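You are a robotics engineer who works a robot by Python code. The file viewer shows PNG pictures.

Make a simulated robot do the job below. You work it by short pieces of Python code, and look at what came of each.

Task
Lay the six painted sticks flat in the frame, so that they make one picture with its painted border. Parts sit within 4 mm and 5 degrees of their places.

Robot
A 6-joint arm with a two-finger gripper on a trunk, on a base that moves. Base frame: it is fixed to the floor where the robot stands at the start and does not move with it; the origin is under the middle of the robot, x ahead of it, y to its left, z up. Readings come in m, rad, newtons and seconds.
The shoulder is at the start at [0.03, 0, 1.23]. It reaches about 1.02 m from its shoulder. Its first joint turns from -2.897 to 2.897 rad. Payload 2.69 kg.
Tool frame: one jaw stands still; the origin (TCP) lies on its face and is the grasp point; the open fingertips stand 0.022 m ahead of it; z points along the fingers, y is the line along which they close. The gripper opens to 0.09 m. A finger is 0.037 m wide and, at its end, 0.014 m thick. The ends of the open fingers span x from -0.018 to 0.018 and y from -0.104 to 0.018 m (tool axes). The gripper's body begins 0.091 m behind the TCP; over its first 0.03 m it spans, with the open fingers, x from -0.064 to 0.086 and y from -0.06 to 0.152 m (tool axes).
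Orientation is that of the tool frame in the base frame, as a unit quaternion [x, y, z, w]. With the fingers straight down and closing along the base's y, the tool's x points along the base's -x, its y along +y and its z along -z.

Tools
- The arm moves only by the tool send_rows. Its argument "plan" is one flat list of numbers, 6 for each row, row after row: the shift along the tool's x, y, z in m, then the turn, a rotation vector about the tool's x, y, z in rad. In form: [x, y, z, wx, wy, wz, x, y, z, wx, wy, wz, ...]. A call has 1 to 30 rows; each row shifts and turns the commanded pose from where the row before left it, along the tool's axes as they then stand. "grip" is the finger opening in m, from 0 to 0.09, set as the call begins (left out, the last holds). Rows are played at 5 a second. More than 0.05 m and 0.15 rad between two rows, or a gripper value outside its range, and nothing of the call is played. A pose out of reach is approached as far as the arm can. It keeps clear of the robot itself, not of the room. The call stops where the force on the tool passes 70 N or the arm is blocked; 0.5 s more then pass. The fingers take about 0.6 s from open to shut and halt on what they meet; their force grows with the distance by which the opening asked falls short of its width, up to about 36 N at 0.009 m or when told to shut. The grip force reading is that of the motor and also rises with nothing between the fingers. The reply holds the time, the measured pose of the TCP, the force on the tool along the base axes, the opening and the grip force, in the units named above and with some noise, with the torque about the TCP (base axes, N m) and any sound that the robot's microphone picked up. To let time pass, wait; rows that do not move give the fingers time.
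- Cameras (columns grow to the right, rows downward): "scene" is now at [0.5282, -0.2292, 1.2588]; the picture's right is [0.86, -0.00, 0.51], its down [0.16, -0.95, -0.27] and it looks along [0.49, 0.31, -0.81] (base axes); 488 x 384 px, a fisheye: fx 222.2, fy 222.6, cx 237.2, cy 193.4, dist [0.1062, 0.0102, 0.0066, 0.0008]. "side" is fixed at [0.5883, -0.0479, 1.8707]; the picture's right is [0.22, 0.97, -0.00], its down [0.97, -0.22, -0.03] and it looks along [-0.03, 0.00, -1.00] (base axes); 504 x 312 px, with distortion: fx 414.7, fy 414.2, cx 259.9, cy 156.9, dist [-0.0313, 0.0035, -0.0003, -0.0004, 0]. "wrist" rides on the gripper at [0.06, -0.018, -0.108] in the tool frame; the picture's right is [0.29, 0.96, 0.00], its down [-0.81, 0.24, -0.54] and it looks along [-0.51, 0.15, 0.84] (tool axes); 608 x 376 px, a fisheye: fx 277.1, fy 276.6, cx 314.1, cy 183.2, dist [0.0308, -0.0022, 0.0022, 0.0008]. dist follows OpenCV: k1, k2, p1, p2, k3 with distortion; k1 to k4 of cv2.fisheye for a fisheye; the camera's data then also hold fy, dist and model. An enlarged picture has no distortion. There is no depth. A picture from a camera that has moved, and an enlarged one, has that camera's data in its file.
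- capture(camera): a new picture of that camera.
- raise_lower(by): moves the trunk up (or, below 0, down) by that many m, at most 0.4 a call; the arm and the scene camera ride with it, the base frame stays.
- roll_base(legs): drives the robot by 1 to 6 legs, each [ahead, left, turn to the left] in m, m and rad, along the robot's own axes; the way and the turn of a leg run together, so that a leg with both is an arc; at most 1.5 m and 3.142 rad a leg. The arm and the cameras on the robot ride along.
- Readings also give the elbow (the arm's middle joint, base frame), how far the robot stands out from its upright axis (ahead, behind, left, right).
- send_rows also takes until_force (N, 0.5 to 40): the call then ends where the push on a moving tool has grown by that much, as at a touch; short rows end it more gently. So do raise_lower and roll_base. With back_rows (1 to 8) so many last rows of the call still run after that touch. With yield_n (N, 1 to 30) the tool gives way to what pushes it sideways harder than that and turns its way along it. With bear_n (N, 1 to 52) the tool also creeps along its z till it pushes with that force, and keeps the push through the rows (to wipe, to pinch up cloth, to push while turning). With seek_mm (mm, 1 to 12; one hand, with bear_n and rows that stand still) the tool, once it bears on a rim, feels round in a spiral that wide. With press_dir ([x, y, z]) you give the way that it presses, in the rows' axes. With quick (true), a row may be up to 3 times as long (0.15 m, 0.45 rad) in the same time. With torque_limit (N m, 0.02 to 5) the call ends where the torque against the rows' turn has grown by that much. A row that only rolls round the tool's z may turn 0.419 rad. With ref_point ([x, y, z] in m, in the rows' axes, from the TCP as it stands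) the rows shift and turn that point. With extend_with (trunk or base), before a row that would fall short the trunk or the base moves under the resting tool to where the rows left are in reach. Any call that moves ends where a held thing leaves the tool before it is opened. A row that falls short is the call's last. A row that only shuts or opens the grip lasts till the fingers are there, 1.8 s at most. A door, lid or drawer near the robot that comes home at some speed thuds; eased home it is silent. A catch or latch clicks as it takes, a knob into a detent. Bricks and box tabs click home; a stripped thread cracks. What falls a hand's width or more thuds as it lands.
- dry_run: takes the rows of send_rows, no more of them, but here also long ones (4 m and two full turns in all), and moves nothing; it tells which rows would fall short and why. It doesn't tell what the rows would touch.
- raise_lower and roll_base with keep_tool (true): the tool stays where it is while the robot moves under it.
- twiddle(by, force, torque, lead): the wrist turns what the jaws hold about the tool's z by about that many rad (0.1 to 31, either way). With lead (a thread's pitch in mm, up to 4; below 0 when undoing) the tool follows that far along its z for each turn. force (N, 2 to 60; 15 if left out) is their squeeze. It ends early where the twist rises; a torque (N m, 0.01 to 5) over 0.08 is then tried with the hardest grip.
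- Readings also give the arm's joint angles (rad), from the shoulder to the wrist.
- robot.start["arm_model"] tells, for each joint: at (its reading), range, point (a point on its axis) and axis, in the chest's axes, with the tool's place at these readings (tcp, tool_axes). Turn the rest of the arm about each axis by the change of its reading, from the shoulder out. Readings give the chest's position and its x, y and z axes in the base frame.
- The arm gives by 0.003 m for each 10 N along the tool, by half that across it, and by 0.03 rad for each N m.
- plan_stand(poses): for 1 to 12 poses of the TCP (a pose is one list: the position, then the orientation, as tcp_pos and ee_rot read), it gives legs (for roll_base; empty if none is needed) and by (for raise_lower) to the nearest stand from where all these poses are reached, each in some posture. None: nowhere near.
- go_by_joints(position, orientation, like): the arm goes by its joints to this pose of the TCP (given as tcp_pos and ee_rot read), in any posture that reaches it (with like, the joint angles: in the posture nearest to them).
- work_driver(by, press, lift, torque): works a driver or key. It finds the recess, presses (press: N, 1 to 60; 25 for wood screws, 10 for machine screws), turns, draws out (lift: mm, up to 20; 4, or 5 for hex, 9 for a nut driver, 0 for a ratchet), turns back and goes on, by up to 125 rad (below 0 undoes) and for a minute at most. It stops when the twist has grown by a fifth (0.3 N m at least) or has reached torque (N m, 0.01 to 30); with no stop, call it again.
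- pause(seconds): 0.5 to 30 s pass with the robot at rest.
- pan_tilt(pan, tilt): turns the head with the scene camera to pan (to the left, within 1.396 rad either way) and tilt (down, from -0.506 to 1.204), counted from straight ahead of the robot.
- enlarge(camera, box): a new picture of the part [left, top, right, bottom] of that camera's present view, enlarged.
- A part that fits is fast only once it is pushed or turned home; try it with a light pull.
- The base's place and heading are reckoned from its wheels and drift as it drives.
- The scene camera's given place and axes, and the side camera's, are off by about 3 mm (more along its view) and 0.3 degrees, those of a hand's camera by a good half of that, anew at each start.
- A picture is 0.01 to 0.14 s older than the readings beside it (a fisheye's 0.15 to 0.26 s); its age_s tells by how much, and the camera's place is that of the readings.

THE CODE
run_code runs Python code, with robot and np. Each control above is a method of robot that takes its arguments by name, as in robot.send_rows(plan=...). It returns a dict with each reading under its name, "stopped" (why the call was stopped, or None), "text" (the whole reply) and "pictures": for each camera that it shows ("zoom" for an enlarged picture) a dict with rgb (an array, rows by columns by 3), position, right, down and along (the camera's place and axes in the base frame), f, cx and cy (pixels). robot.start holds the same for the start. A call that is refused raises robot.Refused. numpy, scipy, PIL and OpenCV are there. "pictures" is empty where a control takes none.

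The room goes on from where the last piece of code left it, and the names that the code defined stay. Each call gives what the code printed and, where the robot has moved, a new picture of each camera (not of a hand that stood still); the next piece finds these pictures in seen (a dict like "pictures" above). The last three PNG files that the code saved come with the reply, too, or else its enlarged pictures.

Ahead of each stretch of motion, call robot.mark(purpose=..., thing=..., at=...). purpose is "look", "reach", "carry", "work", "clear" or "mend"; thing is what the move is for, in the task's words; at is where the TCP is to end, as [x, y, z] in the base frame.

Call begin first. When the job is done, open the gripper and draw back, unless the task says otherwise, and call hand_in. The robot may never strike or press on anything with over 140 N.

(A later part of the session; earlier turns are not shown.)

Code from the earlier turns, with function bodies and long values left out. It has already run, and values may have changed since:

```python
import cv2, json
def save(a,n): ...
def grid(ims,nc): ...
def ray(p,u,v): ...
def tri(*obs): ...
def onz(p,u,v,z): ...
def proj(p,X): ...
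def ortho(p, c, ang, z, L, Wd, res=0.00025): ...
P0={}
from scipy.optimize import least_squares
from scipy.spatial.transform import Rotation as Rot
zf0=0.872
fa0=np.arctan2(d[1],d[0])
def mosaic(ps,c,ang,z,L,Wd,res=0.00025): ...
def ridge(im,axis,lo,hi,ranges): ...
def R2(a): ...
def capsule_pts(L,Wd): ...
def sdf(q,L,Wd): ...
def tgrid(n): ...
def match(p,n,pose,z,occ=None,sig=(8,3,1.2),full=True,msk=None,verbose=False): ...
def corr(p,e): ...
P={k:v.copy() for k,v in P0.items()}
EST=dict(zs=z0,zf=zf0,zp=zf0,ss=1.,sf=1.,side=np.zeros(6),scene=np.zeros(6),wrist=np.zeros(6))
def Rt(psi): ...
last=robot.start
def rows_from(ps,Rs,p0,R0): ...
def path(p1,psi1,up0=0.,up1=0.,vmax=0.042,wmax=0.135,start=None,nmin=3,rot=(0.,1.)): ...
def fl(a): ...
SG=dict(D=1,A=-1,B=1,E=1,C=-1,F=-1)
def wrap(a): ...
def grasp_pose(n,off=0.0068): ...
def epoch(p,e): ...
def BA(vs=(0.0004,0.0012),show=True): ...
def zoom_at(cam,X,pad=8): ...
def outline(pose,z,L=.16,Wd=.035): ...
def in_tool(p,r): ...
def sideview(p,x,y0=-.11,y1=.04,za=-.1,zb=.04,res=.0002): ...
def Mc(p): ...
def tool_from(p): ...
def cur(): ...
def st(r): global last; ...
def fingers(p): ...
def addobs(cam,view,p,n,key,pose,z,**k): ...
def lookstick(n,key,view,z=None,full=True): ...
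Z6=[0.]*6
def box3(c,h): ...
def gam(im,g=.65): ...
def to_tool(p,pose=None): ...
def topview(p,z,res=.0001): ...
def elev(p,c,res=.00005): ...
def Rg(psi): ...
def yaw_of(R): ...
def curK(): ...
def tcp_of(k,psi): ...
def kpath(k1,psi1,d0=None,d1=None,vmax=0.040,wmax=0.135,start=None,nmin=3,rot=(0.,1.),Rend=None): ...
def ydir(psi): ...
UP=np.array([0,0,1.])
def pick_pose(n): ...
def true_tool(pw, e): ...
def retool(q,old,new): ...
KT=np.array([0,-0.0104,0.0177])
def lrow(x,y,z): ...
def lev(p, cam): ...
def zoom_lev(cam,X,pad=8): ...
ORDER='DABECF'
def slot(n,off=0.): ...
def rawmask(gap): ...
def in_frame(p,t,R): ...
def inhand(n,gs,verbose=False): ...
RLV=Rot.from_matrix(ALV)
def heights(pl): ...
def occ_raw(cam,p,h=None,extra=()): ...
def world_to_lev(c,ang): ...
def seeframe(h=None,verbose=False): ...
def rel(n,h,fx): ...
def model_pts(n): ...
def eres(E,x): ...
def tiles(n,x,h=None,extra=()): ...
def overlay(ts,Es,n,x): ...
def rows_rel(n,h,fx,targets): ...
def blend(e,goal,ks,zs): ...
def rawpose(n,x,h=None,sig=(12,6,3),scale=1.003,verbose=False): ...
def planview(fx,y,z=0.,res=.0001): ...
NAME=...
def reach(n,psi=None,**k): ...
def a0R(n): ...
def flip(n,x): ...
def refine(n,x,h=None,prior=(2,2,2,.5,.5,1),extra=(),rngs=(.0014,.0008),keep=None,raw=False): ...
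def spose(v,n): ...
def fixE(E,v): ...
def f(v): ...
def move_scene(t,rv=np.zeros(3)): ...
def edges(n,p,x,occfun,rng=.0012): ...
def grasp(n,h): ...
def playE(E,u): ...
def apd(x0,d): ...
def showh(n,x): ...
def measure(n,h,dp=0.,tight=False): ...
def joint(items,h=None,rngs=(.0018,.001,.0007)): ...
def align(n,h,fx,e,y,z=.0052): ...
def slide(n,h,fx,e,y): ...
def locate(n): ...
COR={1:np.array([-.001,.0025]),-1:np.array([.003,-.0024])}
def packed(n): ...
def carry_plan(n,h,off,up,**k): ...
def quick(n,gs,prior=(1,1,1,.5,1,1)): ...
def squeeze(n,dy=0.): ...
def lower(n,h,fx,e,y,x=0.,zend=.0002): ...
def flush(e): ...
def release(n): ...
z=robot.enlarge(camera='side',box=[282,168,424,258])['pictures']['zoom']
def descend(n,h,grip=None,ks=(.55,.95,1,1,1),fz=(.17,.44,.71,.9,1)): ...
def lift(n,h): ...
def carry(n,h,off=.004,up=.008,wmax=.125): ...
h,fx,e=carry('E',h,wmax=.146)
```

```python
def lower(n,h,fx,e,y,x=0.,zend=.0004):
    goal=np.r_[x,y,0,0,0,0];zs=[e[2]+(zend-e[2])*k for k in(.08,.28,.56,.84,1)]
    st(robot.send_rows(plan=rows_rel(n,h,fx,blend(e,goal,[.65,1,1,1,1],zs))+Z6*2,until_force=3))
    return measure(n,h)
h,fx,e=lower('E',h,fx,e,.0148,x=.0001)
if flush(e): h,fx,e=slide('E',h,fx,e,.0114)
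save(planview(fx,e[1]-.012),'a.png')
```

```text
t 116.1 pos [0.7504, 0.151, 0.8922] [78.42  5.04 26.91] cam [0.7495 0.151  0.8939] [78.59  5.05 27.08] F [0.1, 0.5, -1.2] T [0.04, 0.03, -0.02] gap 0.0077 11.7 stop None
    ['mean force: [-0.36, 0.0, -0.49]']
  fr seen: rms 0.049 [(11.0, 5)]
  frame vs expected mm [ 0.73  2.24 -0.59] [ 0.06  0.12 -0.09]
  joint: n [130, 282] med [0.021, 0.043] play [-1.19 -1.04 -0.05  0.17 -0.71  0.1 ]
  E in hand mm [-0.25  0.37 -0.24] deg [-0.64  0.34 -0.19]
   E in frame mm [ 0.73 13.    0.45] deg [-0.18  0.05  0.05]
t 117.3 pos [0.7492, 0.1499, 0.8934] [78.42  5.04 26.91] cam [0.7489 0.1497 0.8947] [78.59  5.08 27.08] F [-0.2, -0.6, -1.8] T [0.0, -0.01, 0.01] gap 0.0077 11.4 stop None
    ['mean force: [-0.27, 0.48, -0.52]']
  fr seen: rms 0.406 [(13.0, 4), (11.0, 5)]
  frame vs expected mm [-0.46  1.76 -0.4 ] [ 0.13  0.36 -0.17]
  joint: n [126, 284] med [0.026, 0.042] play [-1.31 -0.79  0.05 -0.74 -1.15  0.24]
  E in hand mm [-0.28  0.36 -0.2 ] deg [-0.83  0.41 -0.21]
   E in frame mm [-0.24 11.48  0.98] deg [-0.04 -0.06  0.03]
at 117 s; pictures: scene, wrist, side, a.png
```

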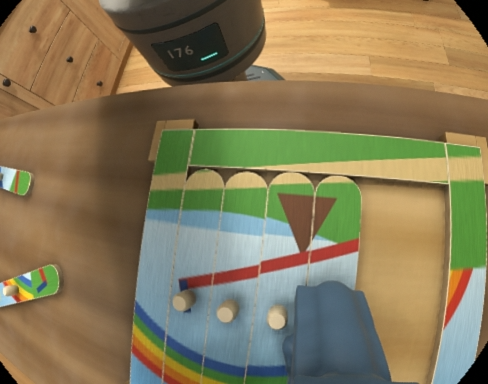

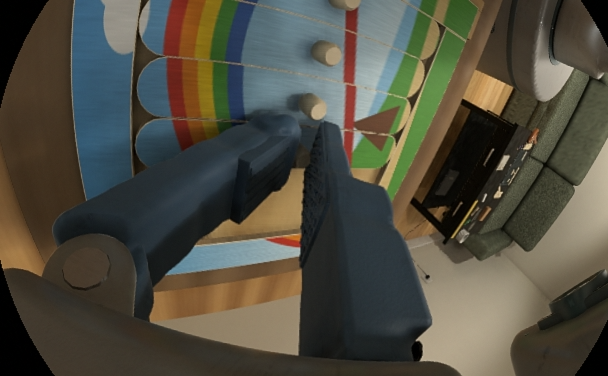

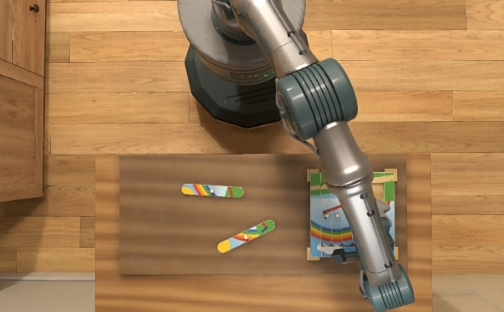

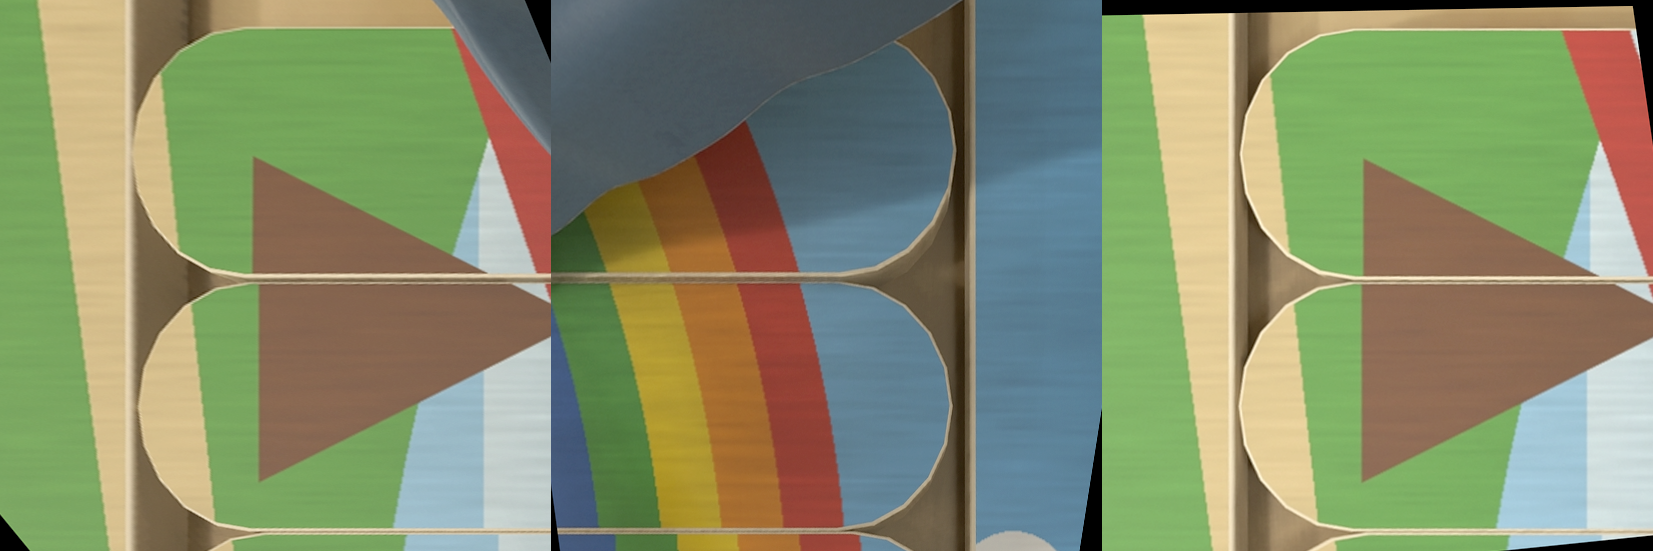

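```python
def release(n,z=0.):
    robot.mark(purpose='clear',thing=NAME[n],at=fl(cur()[0]+UP*.02))
    return st(robot.send_rows(plan=lrow(0,0,-max(.0008-z,0))+lrow(0,.0003,-.0008)+lrow(0,.0005,-.004)+lrow(0,0,-.008)+lrow(0,0,-.008),grip=0.0108))
release('E',e[2]);reach('C');h=locate('C')
z=robot.enlarge(camera='side',box=[282,168,424,258])['pictures']['zoom'];save(z['rgb'],'b.png')
h=descend('C',h);h=squeeze('C');h=lift('C',h)
```

```text
t 118.7 pos [0.7495, 0.1499, 0.9148] [78.46  4.88 26.31] cam [0.7495 0.1506 0.9147] [78.45  4.89 26.56] F [0.0, 0.1, 0.8] T [-0.01, 0.0, 0.02] gap 0.0103 0.2 stop None
18 every row is in reach
t 123.2 pos [0.6106, -0.1752, 0.9078] [-18.47  25.71  -7.94] cam [ 0.6103 -0.174   0.9067] [-18.32  25.89  -7.95] F [-0.9, 0.4, -0.2] T [-0.01, 0.02, -0.01] gap 0.0103 0.1 stop None
    ['mean force: [-0.01, -0.3, -0.27]']
[0.606, 0.354, 0.0, 1.932, 0.51, 1.073, -0.613]
  expected [ -1.4766  -1.177  -18.7958] [-0.269   0.0005 -0.237 ]
C in hand: along, across, up mm [  1.45  -1.53 -20.1 ] roll,pitch,yaw deg [ 0.8   0.52 -0.39] rms 0.054 [3.4, 1.5]
  joint: n [134] med [0.03] play [ 0.13 -0.1   0.02  0.12 -0.77 -0.05]
  C in hand mm [  1.69  -1.82 -20.44] deg [-0.32  0.14 -0.24]
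t 126.7 pos [0.6135, -0.1731, 0.8874] [-18.47  25.71  -7.94] cam [ 0.6124 -0.1732  0.8866] [-18.37  25.95  -8.02] F [-0.3, 0.2, 2.4] T [-0.02, -0.03, -0.03] gap 0.0099 0.1 stop None
    ['a touch in row 13; it went on from row 16']
C in hand: along, across, up mm [-0.8  -0.57 -1.92] roll,pitch,yaw deg [ 0.28 -0.21 -0.03] rms 0.085 [3.0, 1.8]
  joint: n [126] med [0.028] play [-0.29 -0.1  -0.09  0.22  0.54 -0.38]
  C in hand mm [-1.05 -0.36 -1.24] deg [-0.35  0.05 -0.24]
t 127.2 pos [0.6134, -0.1734, 0.8871] [-18.34  25.61  -7.89] cam [ 0.6122 -0.1734  0.8863] [-18.37  25.86  -8.07] F [-1.5, -0.8, 4.7] T [-0.16, -0.02, -0.03] gap 0.0099 0.1 stop None
t 128.5 pos [0.6132, -0.1731, 0.8863] [-18.56  25.8   -8.22] cam [ 0.6128 -0.1742  0.8874] [-18.45  25.89  -8.27] F [0.0, 0.9, 7.1] T [0.04, -0.01, 0.03] gap 0.0075 8.8 stop None
    ['mean force: [-0.14, 2.07, 7.86]']
C in hand: along, across, up mm [-0.12 -0.36 -0.36] roll,pitch,yaw deg [ 0.33 -0.03 -0.15] rms 0.015 [3.0, 1.7]
  joint: n [129] med [0.023] play [-0.08 -0.05  0.14  0.32 -0.31  0.06]
  C in hand mm [-0.11 -0.32 -0.05] deg [-0.19 -0.03 -0.21]
t 130.0 pos [0.6134, -0.173, 0.9041] [-18.56  25.8   -8.22] cam [ 0.6142 -0.1749  0.9042] [-18.36  25.78  -8.18] F [-0.4, -0.8, 0.1] T [-0.01, 0.02, 0.0] gap 0.0075 8.5 stop None
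    ['mean force: [-0.07, -0.09, 0.28]']
C in hand: along, across, up mm [-0.14 -0.37 -0.29] roll,pitch,yaw deg [ 0.31 -0.05 -0.17] rms 0.017 [3.3, 1.7]
  joint: n [130] med [0.023] play [-0.05 -0.05  0.02  0.27 -0.25 -0.01]
  C in hand mm [-0.13 -0.31  0.  ] deg [-0.25 -0.06 -0.22]
at 130 s; pictures: scene, wrist, side, b.png
```

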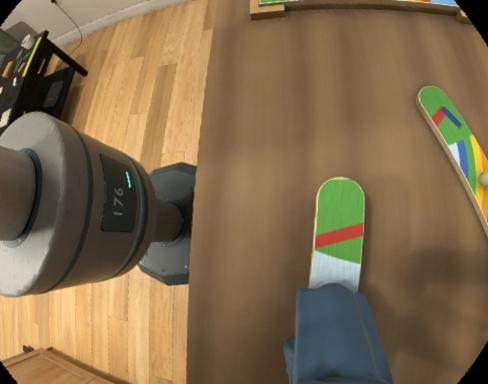

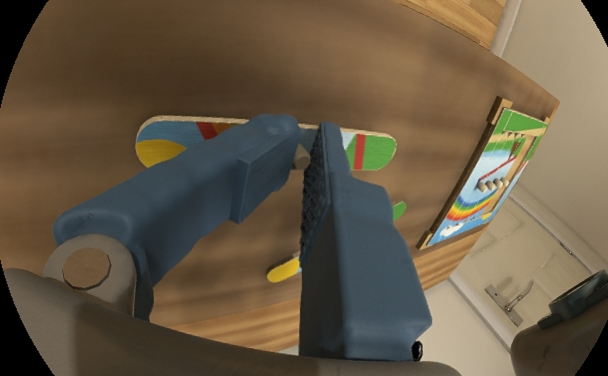

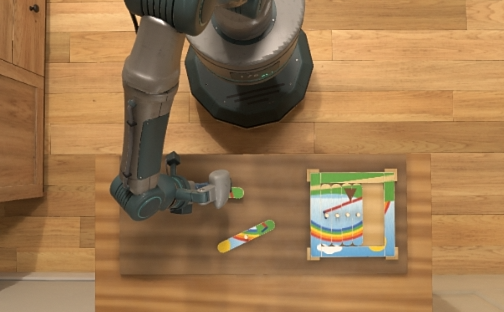

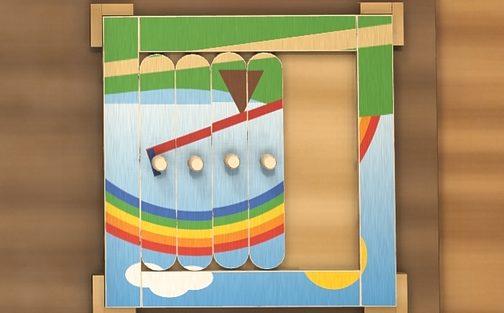

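```python
COR[-1]=np.array([.0012,-.0022])
h,fx,e=carry('C',h)
assert abs(e[0])<.003 and e[2]>.0065
h,fx,e=lower('C',h,fx,e,.0398,x=0.)
if flush(e): h,fx,e=slide('C',h,fx,e,.0363)
save(planview(fx,e[1]-.012),'a.png')
```

```text
[0.0304 0.116 ] [0.89  0.901 0.911 0.916 0.92  0.923 0.925 0.927 0.927 0.928 0.927 0.926 0.923 0.92  0.914 0.902 0.888 0.881 0.881 0.881]
20 every row is in reach
t 134.9 pos [0.7542, 0.1758, 0.9037] [78.26  5.46 26.6 ] cam [0.7556 0.176  0.9039] [78.38  5.49 26.67] F [0.4, -0.9, -0.2] T [-0.03, -0.04, 0.01] gap 0.0075 9.0 stop None
    ['mean force: [0.01, -0.04, 0.21]']
[-0.222, 0.843, 0.0, 1.077, 0.192, 1.649, -1.15]
  fr seen: rms 0.454 [(13.8, 3), (11.8, 5)]
  frame vs expected mm [-1.97  1.64 -1.07] [ 0.4   0.23 -0.08]
  joint: n [130, 294] med [0.039, 0.042] play [-1.12 -0.85 -0.15 -0.36 -0.21  0.18]
  C in hand mm [-0.11 -0.31 -0.13] deg [-0.32  0.05 -0.18]
   C in frame mm [-1.   39.27 10.87] deg [-0.16  0.13 -0.37]
t 136.6 pos [0.7571, 0.1749, 0.8923] [78.95  5.58 26.11] cam [0.7566 0.1756 0.8926] [79.05  5.63 26.26] F [0.5, 0.1, 0.6] T [-0.04, 0.0, 0.05] gap 0.0075 8.6 stop None
    ['mean force: [-0.39, -0.04, 0.85]']
  fr seen: rms 0.066 [(12.8, 5)]
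  frame vs expected mm [-1.36  2.   -1.77] [0.2  0.08 0.01]
  joint: n [127, 288] med [0.038, 0.042] play [-0.93 -0.78  0.03 -0.58  0.39 -0.17]
  C in hand mm [-0.   -0.28 -0.1 ] deg [-0.24 -0.03 -0.23]
   C in frame mm [ 0.3  39.5   0.25] deg [ 0.32 -0.15  0.12]
t 137.8 pos [0.7555, 0.1742, 0.893] [78.95  5.58 26.11] cam [0.755  0.1737 0.8939] [78.99  5.61 26.21] F [-0.6, 1.0, 1.3] T [0.01, -0.03, -0.02] gap 0.0075 8.4 stop None
    ['mean force: [0.13, 0.15, 1.42]']
  fr seen: rms 0.468 [(12.6, 3), (12.7, 5)]
  frame vs expected mm [-0.39  2.09 -0.24] [ 0.5   0.31 -0.05]
  joint: n [130, 288] med [0.038, 0.042] play [-0.92 -0.72  0.08 -0.85  0.46 -0.2 ]
  C in hand mm [-0.   -0.26 -0.09] deg [-0.23 -0.01 -0.27]
   C in frame mm [ 0.71 37.79  0.22] deg [ 0.31 -0.16  0.07]
at 138 s; pictures: scene, wrist, side, a.png
```

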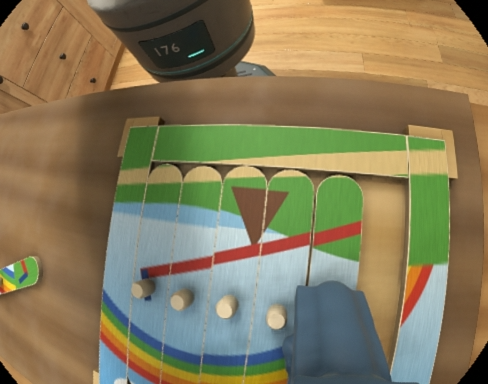

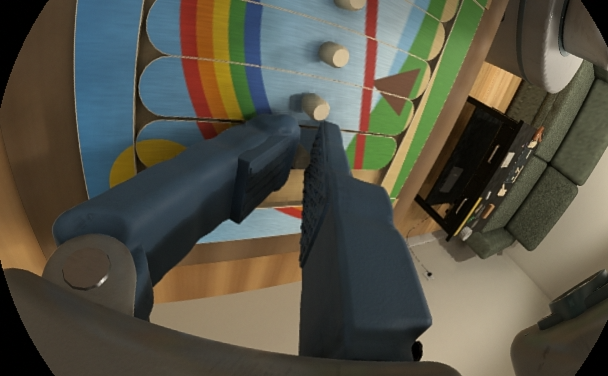

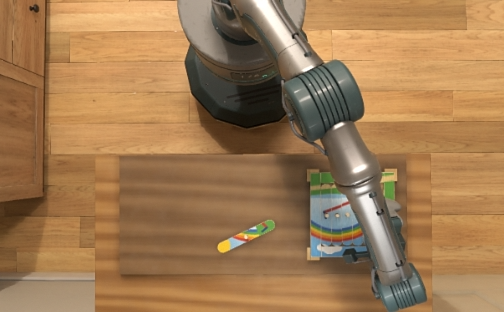

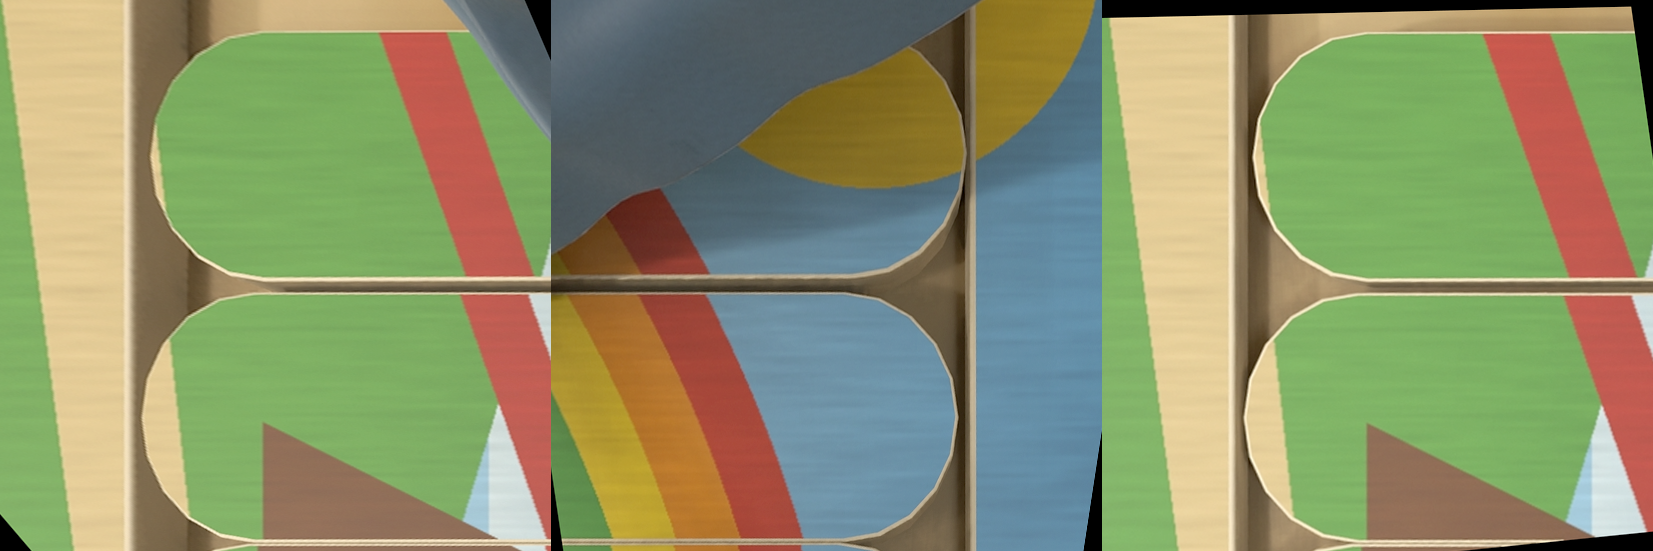

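```python
h,fx,e=slide('C',h,fx,e,.0360)
save(grid([planview(fx,e[1]-.012),planview(fx,.056)],1),'a.png')
```

```text
t 139.0 pos [0.7545, 0.1735, 0.8932] [78.95  5.58 26.11] cam [0.7547 0.1726 0.8927] [79.05  5.68 26.23] F [1.0, 0.4, 1.5] T [0.0, -0.01, -0.01] gap 0.0075 9.0 stop stopped in row 3: the force on the tool changed by as much as was asked; the commanded pose now lies on the row's line, as far along as the tool got
    ["stopped in row 3: the force on the tool changed by as much as was asked; the commanded pose now lies on the row's line, as far along as the tool got"]
  fr seen: rms 0.464 [(13.8, 3), (12.6, 5)]
  frame vs expected mm [-0.97  1.87 -1.48] [ 0.45  0.34 -0.  ]
  joint: n [126, 292] med [0.032, 0.043] play [-0.96 -0.78  0.04 -0.59  0.36 -0.22]
  C in hand mm [-0.01 -0.27 -0.1 ] deg [-0.22 -0.02 -0.33]
   C in frame mm [-0.02 36.53  0.25] deg [ 0.3  -0.17  0.  ]
at 139 s; pictures: scene, wrist, side, a.png
```

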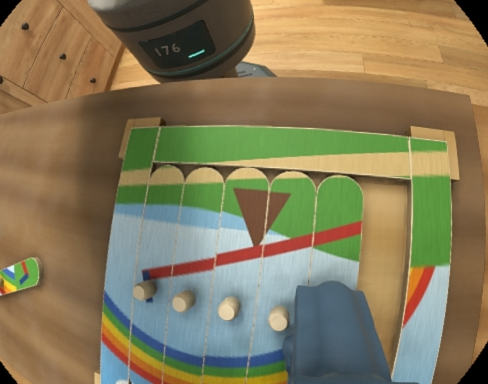

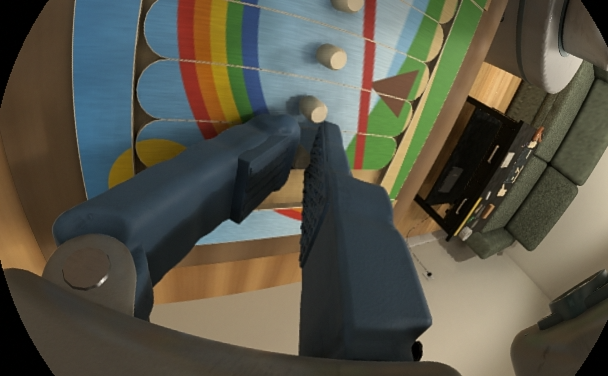

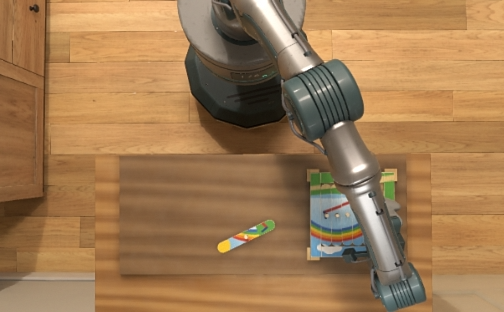

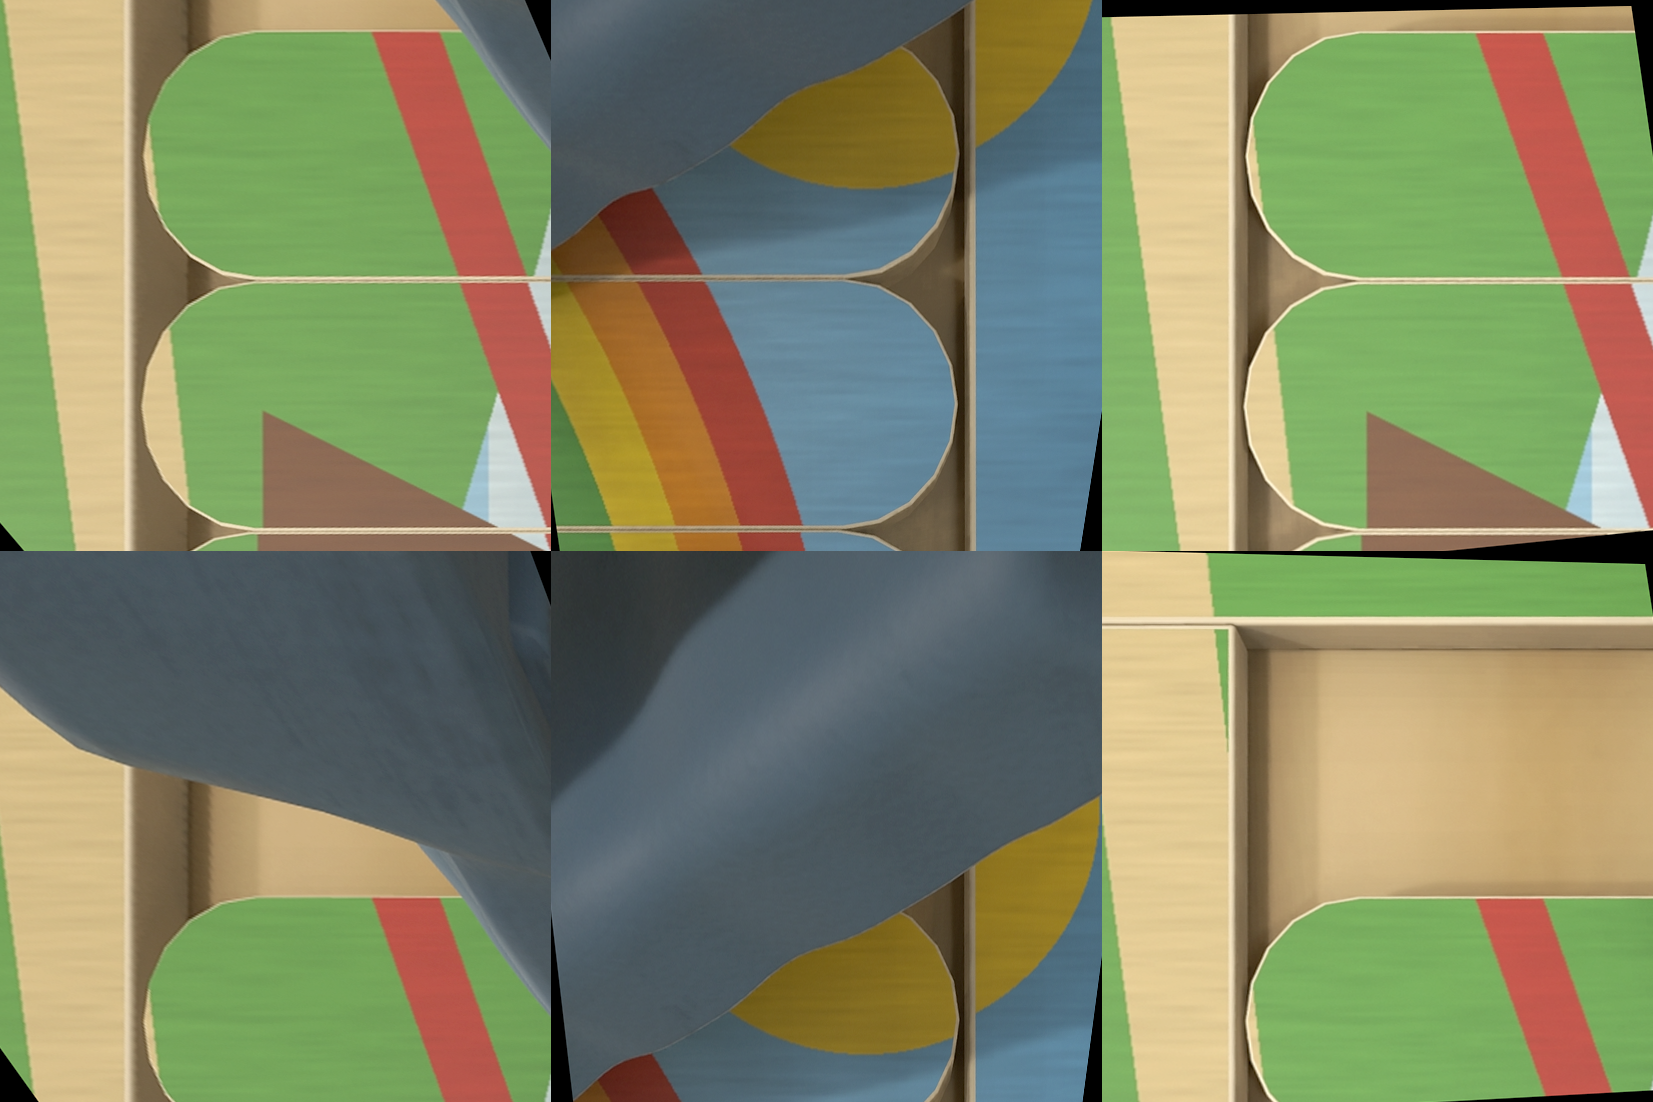

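```python
release('C',-.0003);reach('F');h=locate('F')
h=descend('F',h);h=squeeze('F');h=lift('F',h)
z=robot.enlarge(camera='side',box=[282,168,424,258])['pictures']['zoom'];save(cv2.resize(z['rgb'],None,fx=2,fy=2,interpolation=cv2.INTER_CUBIC),'b.png')
```

```text
t 140.4 pos [0.7537, 0.1746, 0.9134] [78.95  5.58 26.11] cam [0.7545 0.1748 0.9129] [78.92  5.61 26.28] F [-0.2, -0.6, 0.5] T [-0.02, 0.01, 0.0] gap 0.0109 0.2 stop None
15 every row is in reach
t 144.2 pos [0.7343, -0.1204, 0.9095] [13.69 26.22  6.05] cam [ 0.7347 -0.119   0.9114] [13.79 26.29  6.04] F [0.6, -0.1, -1.0] T [0.0, 0.0, -0.02] gap 0.0109 0.1 stop None
    ['mean force: [-0.08, 0.12, -0.06]']
[0.372, 0.63, 0.0, 1.454, 0.396, 1.344, -0.735]
  expected [ -1.6613  -1.0212 -23.5779] [ 0.1628 -0.0709  0.1558]
F in hand: along, across, up mm [  0.03  -4.28 -23.52] roll,pitch,yaw deg [ 0.78 -0.09  0.18] rms 0.124 [5.9, 2.1]
  joint: n [159] med [0.04] play [-0.2  -0.52  0.45  0.5  -0.43  0.32]
  F in hand mm [  0.05  -4.42 -23.01] deg [ 0.05  0.25 -0.02]
t 148.0 pos [0.7391, -0.1188, 0.887] [13.71 26.21  6.17] cam [ 0.7377 -0.119   0.8885] [13.9  26.33  6.25] F [0.0, 1.0, 1.3] T [-0.05, 0.0, 0.0] gap 0.0105 0.1 stop None
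    ['a touch in row 14; it went on from row 16']
F in hand: along, across, up mm [-0.72  0.18 -1.87] roll,pitch,yaw deg [ 0.45 -0.33  0.1 ] rms 0.076 [4.9, 2.9]
  joint: n [141] med [0.04] play [-0.26 -0.26 -0.13  0.97 -0.24 -0.02]
  F in hand mm [-0.86  0.33 -1.05] deg [-0.22  0.18 -0.03]
t 148.5 pos [0.739, -0.1192, 0.8867] [13.69 26.22  6.05] cam [ 0.7377 -0.1194  0.8882] [13.9  26.27  6.15] F [1.9, -1.7, 5.5] T [-0.14, -0.08, 0.02] gap 0.01 0.0 stop None
t 149.6 pos [0.7376, -0.1186, 0.887] [13.85 26.46  6.12] cam [ 0.7375 -0.1183  0.8868] [13.91 26.61  6.17] F [0.2, 1.2, 5.7] T [0.04, -0.01, 0.03] gap 0.0078 5.2 stop None
    ['mean force: [0.31, 1.26, 7.18]']
F in hand: along, across, up mm [-0.15  0.13 -0.42] roll,pitch,yaw deg [ 0.5  -0.07 -0.04] rms 0.039 [5.4, 2.7]
  joint: n [145] med [0.042] play [-0.16 -0.23 -0.02  1.18 -0.76  0.07]
  F in hand mm [-0.17  0.2   0.19] deg [-0.03  0.31 -0.11]
t 151.9 pos [0.7379, -0.1203, 0.9038] [13.71 26.44  6.08] cam [ 0.7382 -0.119   0.9049] [13.87 26.58  6.1 ] F [-0.2, -1.4, 0.3] T [0.02, -0.01, -0.01] gap 0.0078 5.7 stop None
    ['mean force: [-0.13, 0.01, -0.3]']
F in hand: along, across, up mm [-0.19  0.13 -0.39] roll,pitch,yaw deg [ 0.65 -0.13 -0.03] rms 0.043 [5.1, 2.6]
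  joint: n [145] med [0.039] play [-0.11 -0.22 -0.03  1.   -0.62  0.42]
  F in hand mm [-0.19  0.2   0.18] deg [-0.02  0.23 -0.13]
at 152 s; pictures: scene, wrist, side, b.png
```

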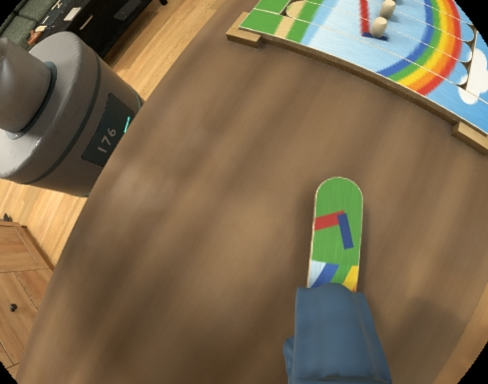

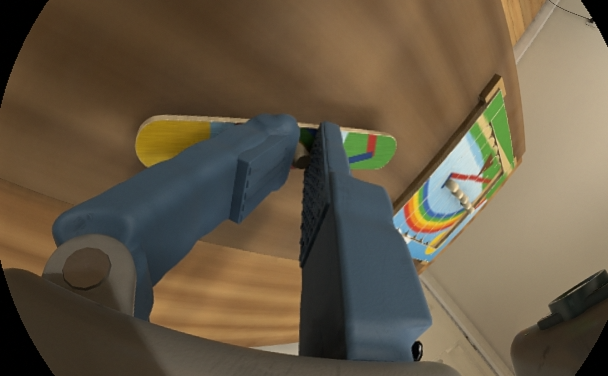

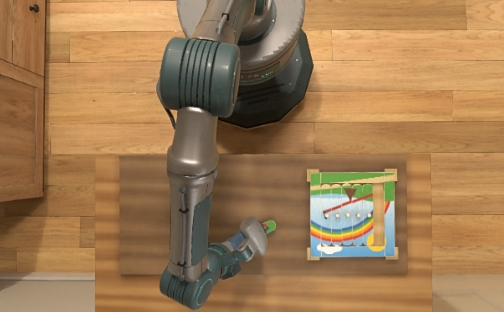

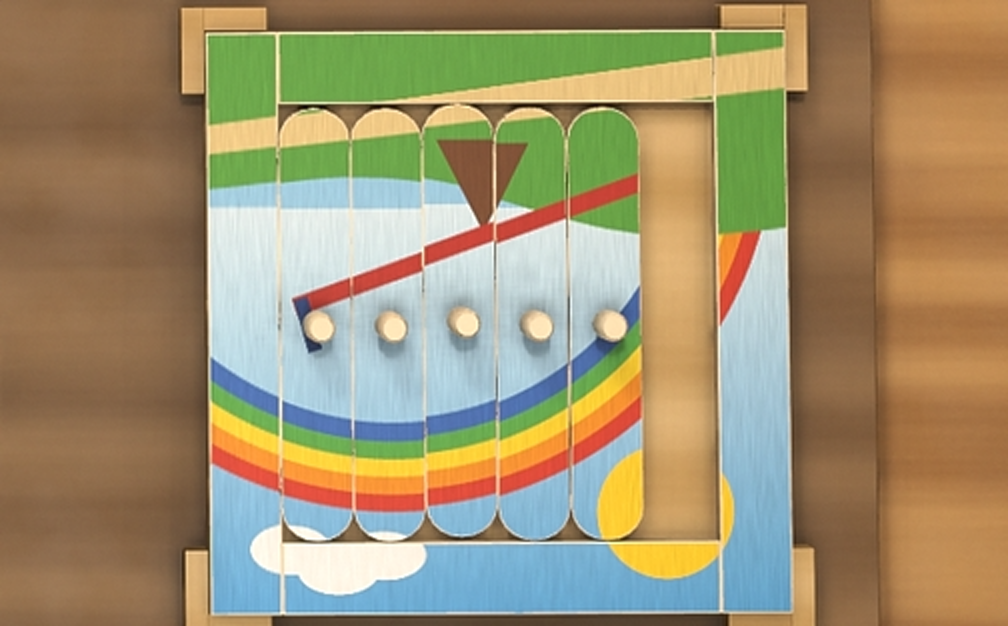

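```python
COR[-1]=np.array([.0016,-.0013])
h,fx,e=carry('F',h,off=.001,up=.0065);save(planview(fx,.058),'a.png')
```

```text
[0.0302 0.1039] [0.891 0.903 0.913 0.919 0.923 0.925 0.927 0.927 0.926 0.924 0.92  0.914 0.901 0.886 0.88  0.88  0.88 ]
17 every row is in reach
t 156.2 pos [0.7608, 0.1983, 0.8956] [78.53  5.51 26.87] cam [0.7594 0.1985 0.897 ] [78.51  5.58 27.  ] F [-0.1, 0.3, 0.5] T [0.03, -0.02, 0.01] gap 0.0078 5.5 stop None
    ['mean force: [0.09, 0.0, 0.49]']
[-0.251, 0.888, 0.0, 1.012, 0.206, 1.669, -1.121]
  fr seen: rms 0.401 [(9.5, 3), (13.8, 5)]
  frame vs expected mm [ 0.18  3.78 -1.95] [-0.08  0.28 -0.32]
  joint: n [145, 262] med [0.044, 0.058] play [-0.79 -0.65  0.17 -1.12  2.03 -0.43]
  F in hand mm [-0.26  0.04  0.23] deg [-1.29  0.69 -0.31]
   F in frame mm [-0.23 63.56  5.04] deg [ 0.81 -0.16 -0.31]
at 156 s; pictures: scene, wrist, side, a.png
```

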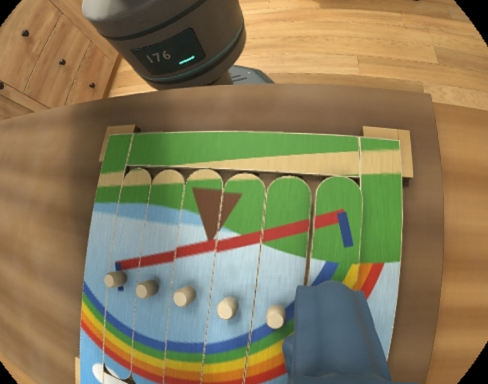

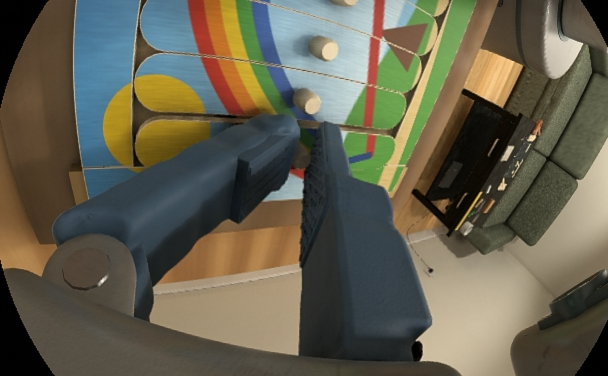

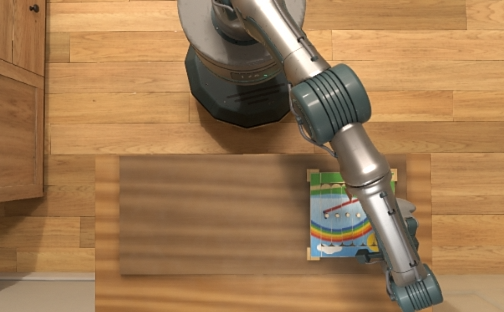

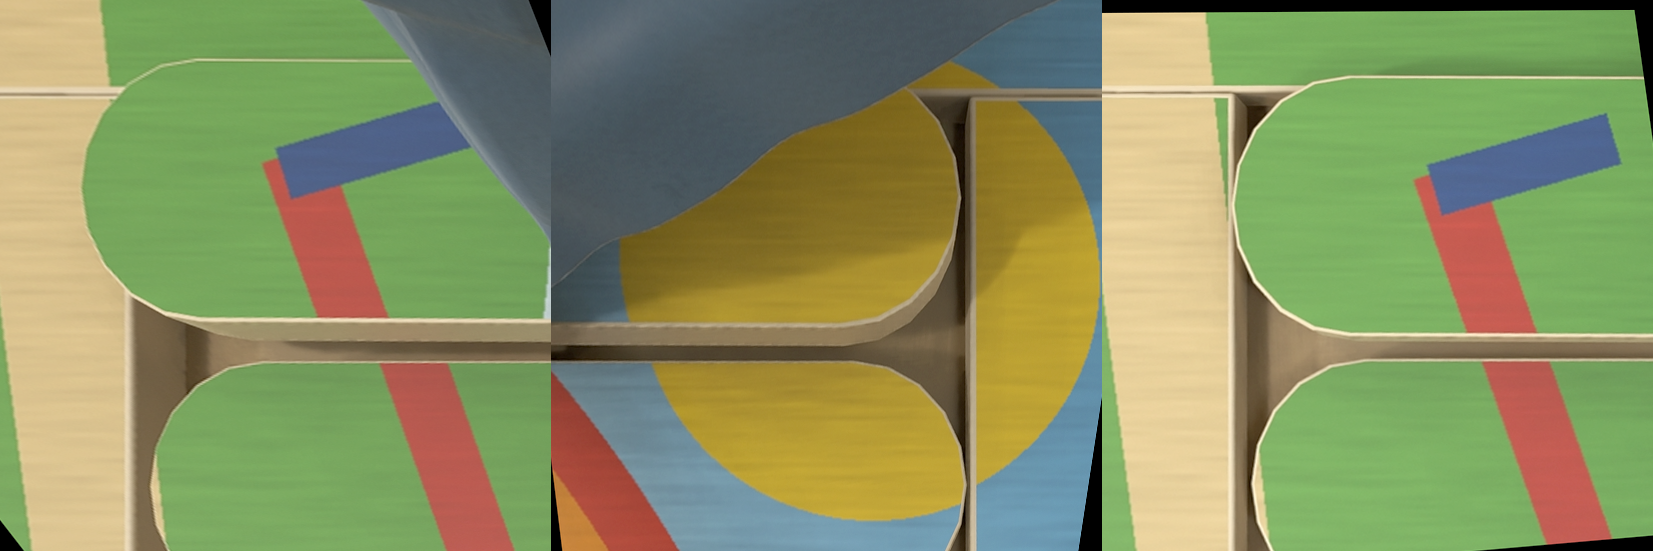

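```python
goal=np.r_[-.0002,.0631,0,e[3],e[4],np.radians(-.1)]
st(robot.send_rows(plan=rows_rel('F',h,fx,blend(e,goal,[.8,1,1,1],[.0045,.003,.0013,.0003]))+Z6*2,until_force=3))
h,fx,e=measure('F',h);save(planview(fx,.058),'a.png')
```

```text
t 157.5 pos [0.7615, 0.1978, 0.8932] [78.5   5.43 26.79] cam [0.7619 0.1984 0.8928] [78.49  5.55 26.93] F [-0.6, -0.3, 0.8] T [0.0, -0.02, 0.02] gap 0.0078 5.4 stop None
    ['mean force: [-0.32, -0.25, -0.06]']
  fr seen: rms 0.397 [(10.0, 3), (13.5, 6)]
  frame vs expected mm [-1.12  1.15 -2.3 ] [ 0.46 -0.03 -0.22]
  joint: n [140, 278] med [0.044, 0.048] play [-0.95 -0.52  0.07 -1.92  0.44 -0.72]
  F in hand mm [-0.16  0.03  0.13] deg [-1.3   0.91 -0.25]
   F in frame mm [ 0.9  61.99  0.85] deg [ 0.78 -0.44 -0.23]
at 158 s; pictures: scene, wrist, side, a.png
```

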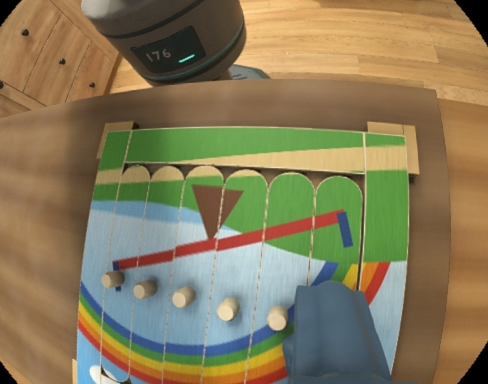

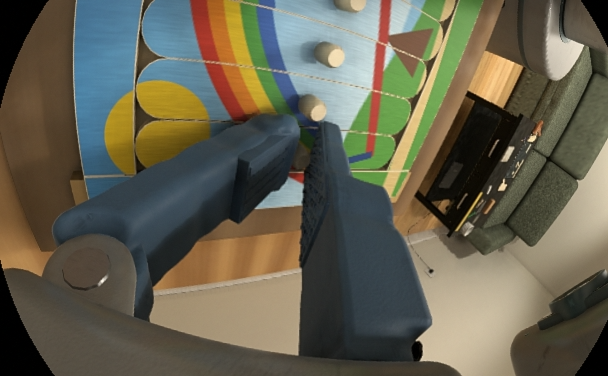

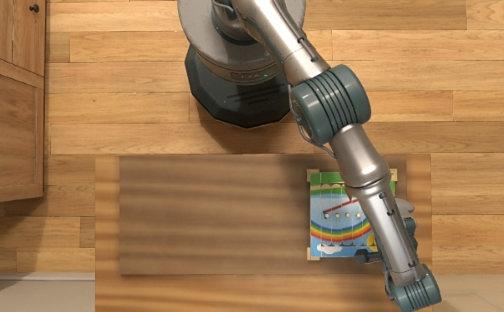

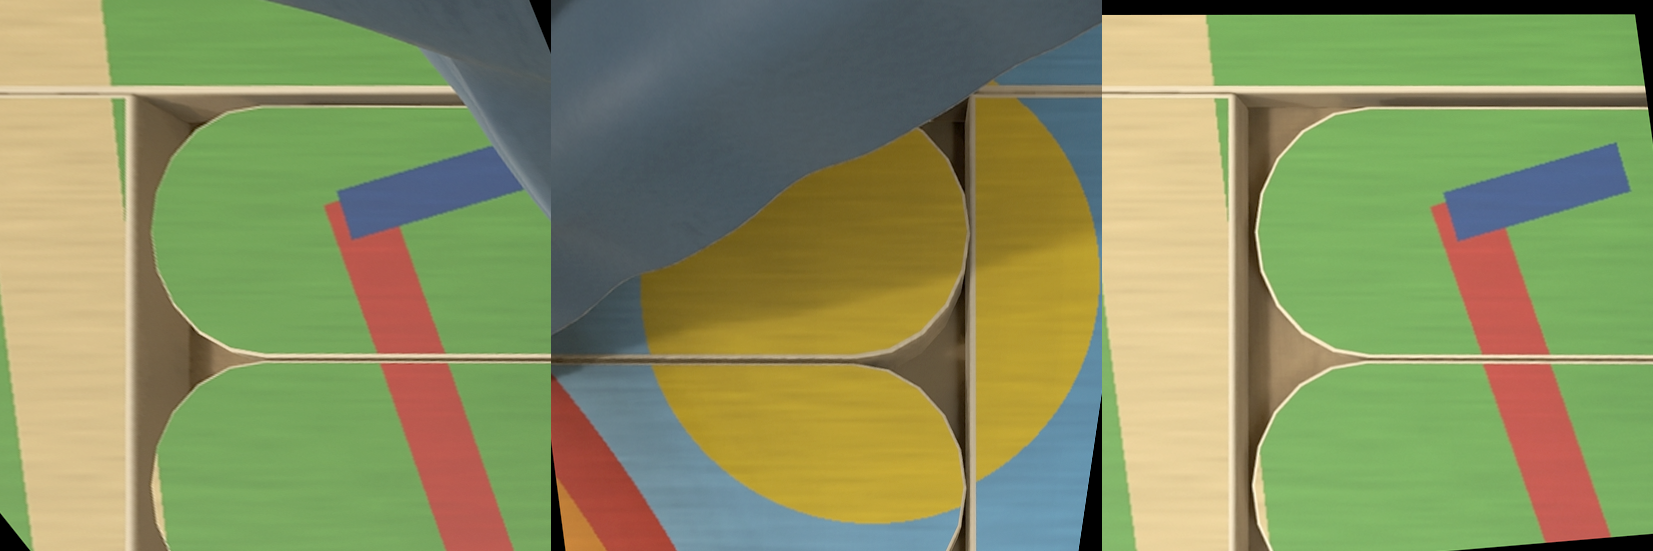

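```python
release('F',e[2])
kb=np.array([0.68,-0.10,1.0]);pb=np.radians(15)
robot.mark(purpose='clear',thing='frame with the six sticks',at=tcp_of(kb,pb))
pl=kpath(kb,pb,d0=UP*.12)+Z6*2
st(robot.send_rows(plan=pl[:12]));st(robot.send_rows(plan=pl[12:],grip=0.06))
FS2=[robot.enlarge(camera='side',box=[u-42,v-26,u+42,v+26])['pictures']['zoom'] for u in (337,368) for v in (188,214,240)]
save(mosaic(FS2,P0['fr'],fa0-np.pi/2,zf0,0.23,0.23),'final.png')
z=robot.enlarge(camera='side',box=[282,168,424,258])['pictures']['zoom']
def fit2(m):
    Y=np.array([onz(z,*uv,zf0)[:2] for uv in m[1]]);return least_squares(lambda x:(m[0]@R2(x[2]).T+x[:2]-Y).ravel(),P0['fr']).x
ff=fit2(match(z,'fr',P0['fr'],zf0,sig=(2,1.2),full=False));print('frame moved',(ff-P0['fr'])*1e3)
for i,n in enumerate(ORDER):
    m=match(z,n,np.r_[ff[:2]+R2(ff[2])@[0,packed(n)],ff[2]],zf0,sig=(2,1.2,.7),full=False,msk=lambda q:sdf(q,.1497,.0243)<-.001);x=fit2(m)
    print(n,'off its place mm',np.round((R2(-ff[2])@(x[:2]-ff[:2])-[0,(i-2.5)*.025])*1e3,2),'deg',round(np.degrees(x[2]-ff[2]),2),'err',round(m[2],1))
w=zoom_at('wrist',outline(P['fr'],EST['zf'],.22,.22));s_=zoom_at('scene',outline(P['fr'],EST['zf'],.22,.22))
save(cv2.resize(grid([w['rgb'],s_['rgb']],2),None,fx=1.5,fy=1.5,interpolation=cv2.INTER_CUBIC),'obl.png')
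```

```text
t 159.0 pos [0.7605, 0.1967, 0.9126] [78.55  5.25 26.79] cam [0.7596 0.196  0.9141] [78.66  5.33 27.09] F [0.1, 0.3, -0.1] T [-0.01, 0.0, -0.01] gap 0.0109 0.1 stop None
t 159.8 pos [0.7598, 0.1914, 0.9462] [76.83  6.15 26.67] cam [0.759  0.1918 0.9463] [76.74  6.25 26.73] F [-0.2, -0.3, 0.9] T [0.03, 0.03, 0.03] gap 0.0113 0.1 stop None
t 163.2 pos [0.6815, -0.0948, 1.0187] [17.01 26.04  7.65] cam [ 0.6799 -0.0958  1.02  ] [17.16 26.2   7.79] F [0.2, 0.2, 0.1] T [0.01, -0.01, 0.01] gap 0.0599 0.1 stop None
    ['mean force: [-0.14, -0.23, -0.05]']
frame moved [ 0.2017 -0.2536  0.7485]
D off its place mm [ 0.93 -0.98] deg 0.08 err 3.9
A off its place mm [ 1.15 -1.06] deg 0.07 err 3.7
B off its place mm [-0.49 -0.91] deg 0.02 err 4.7
E off its place mm [ 0.84 -0.93] deg 0.05 err 3.0
C off its place mm [ 0.64 -0.91] deg 0.0 err 3.6
F off its place mm [ 0.79 -0.59] deg 0.2 err 3.4
at 163 s; pictures: scene, wrist, side, final.png, obl.png
```

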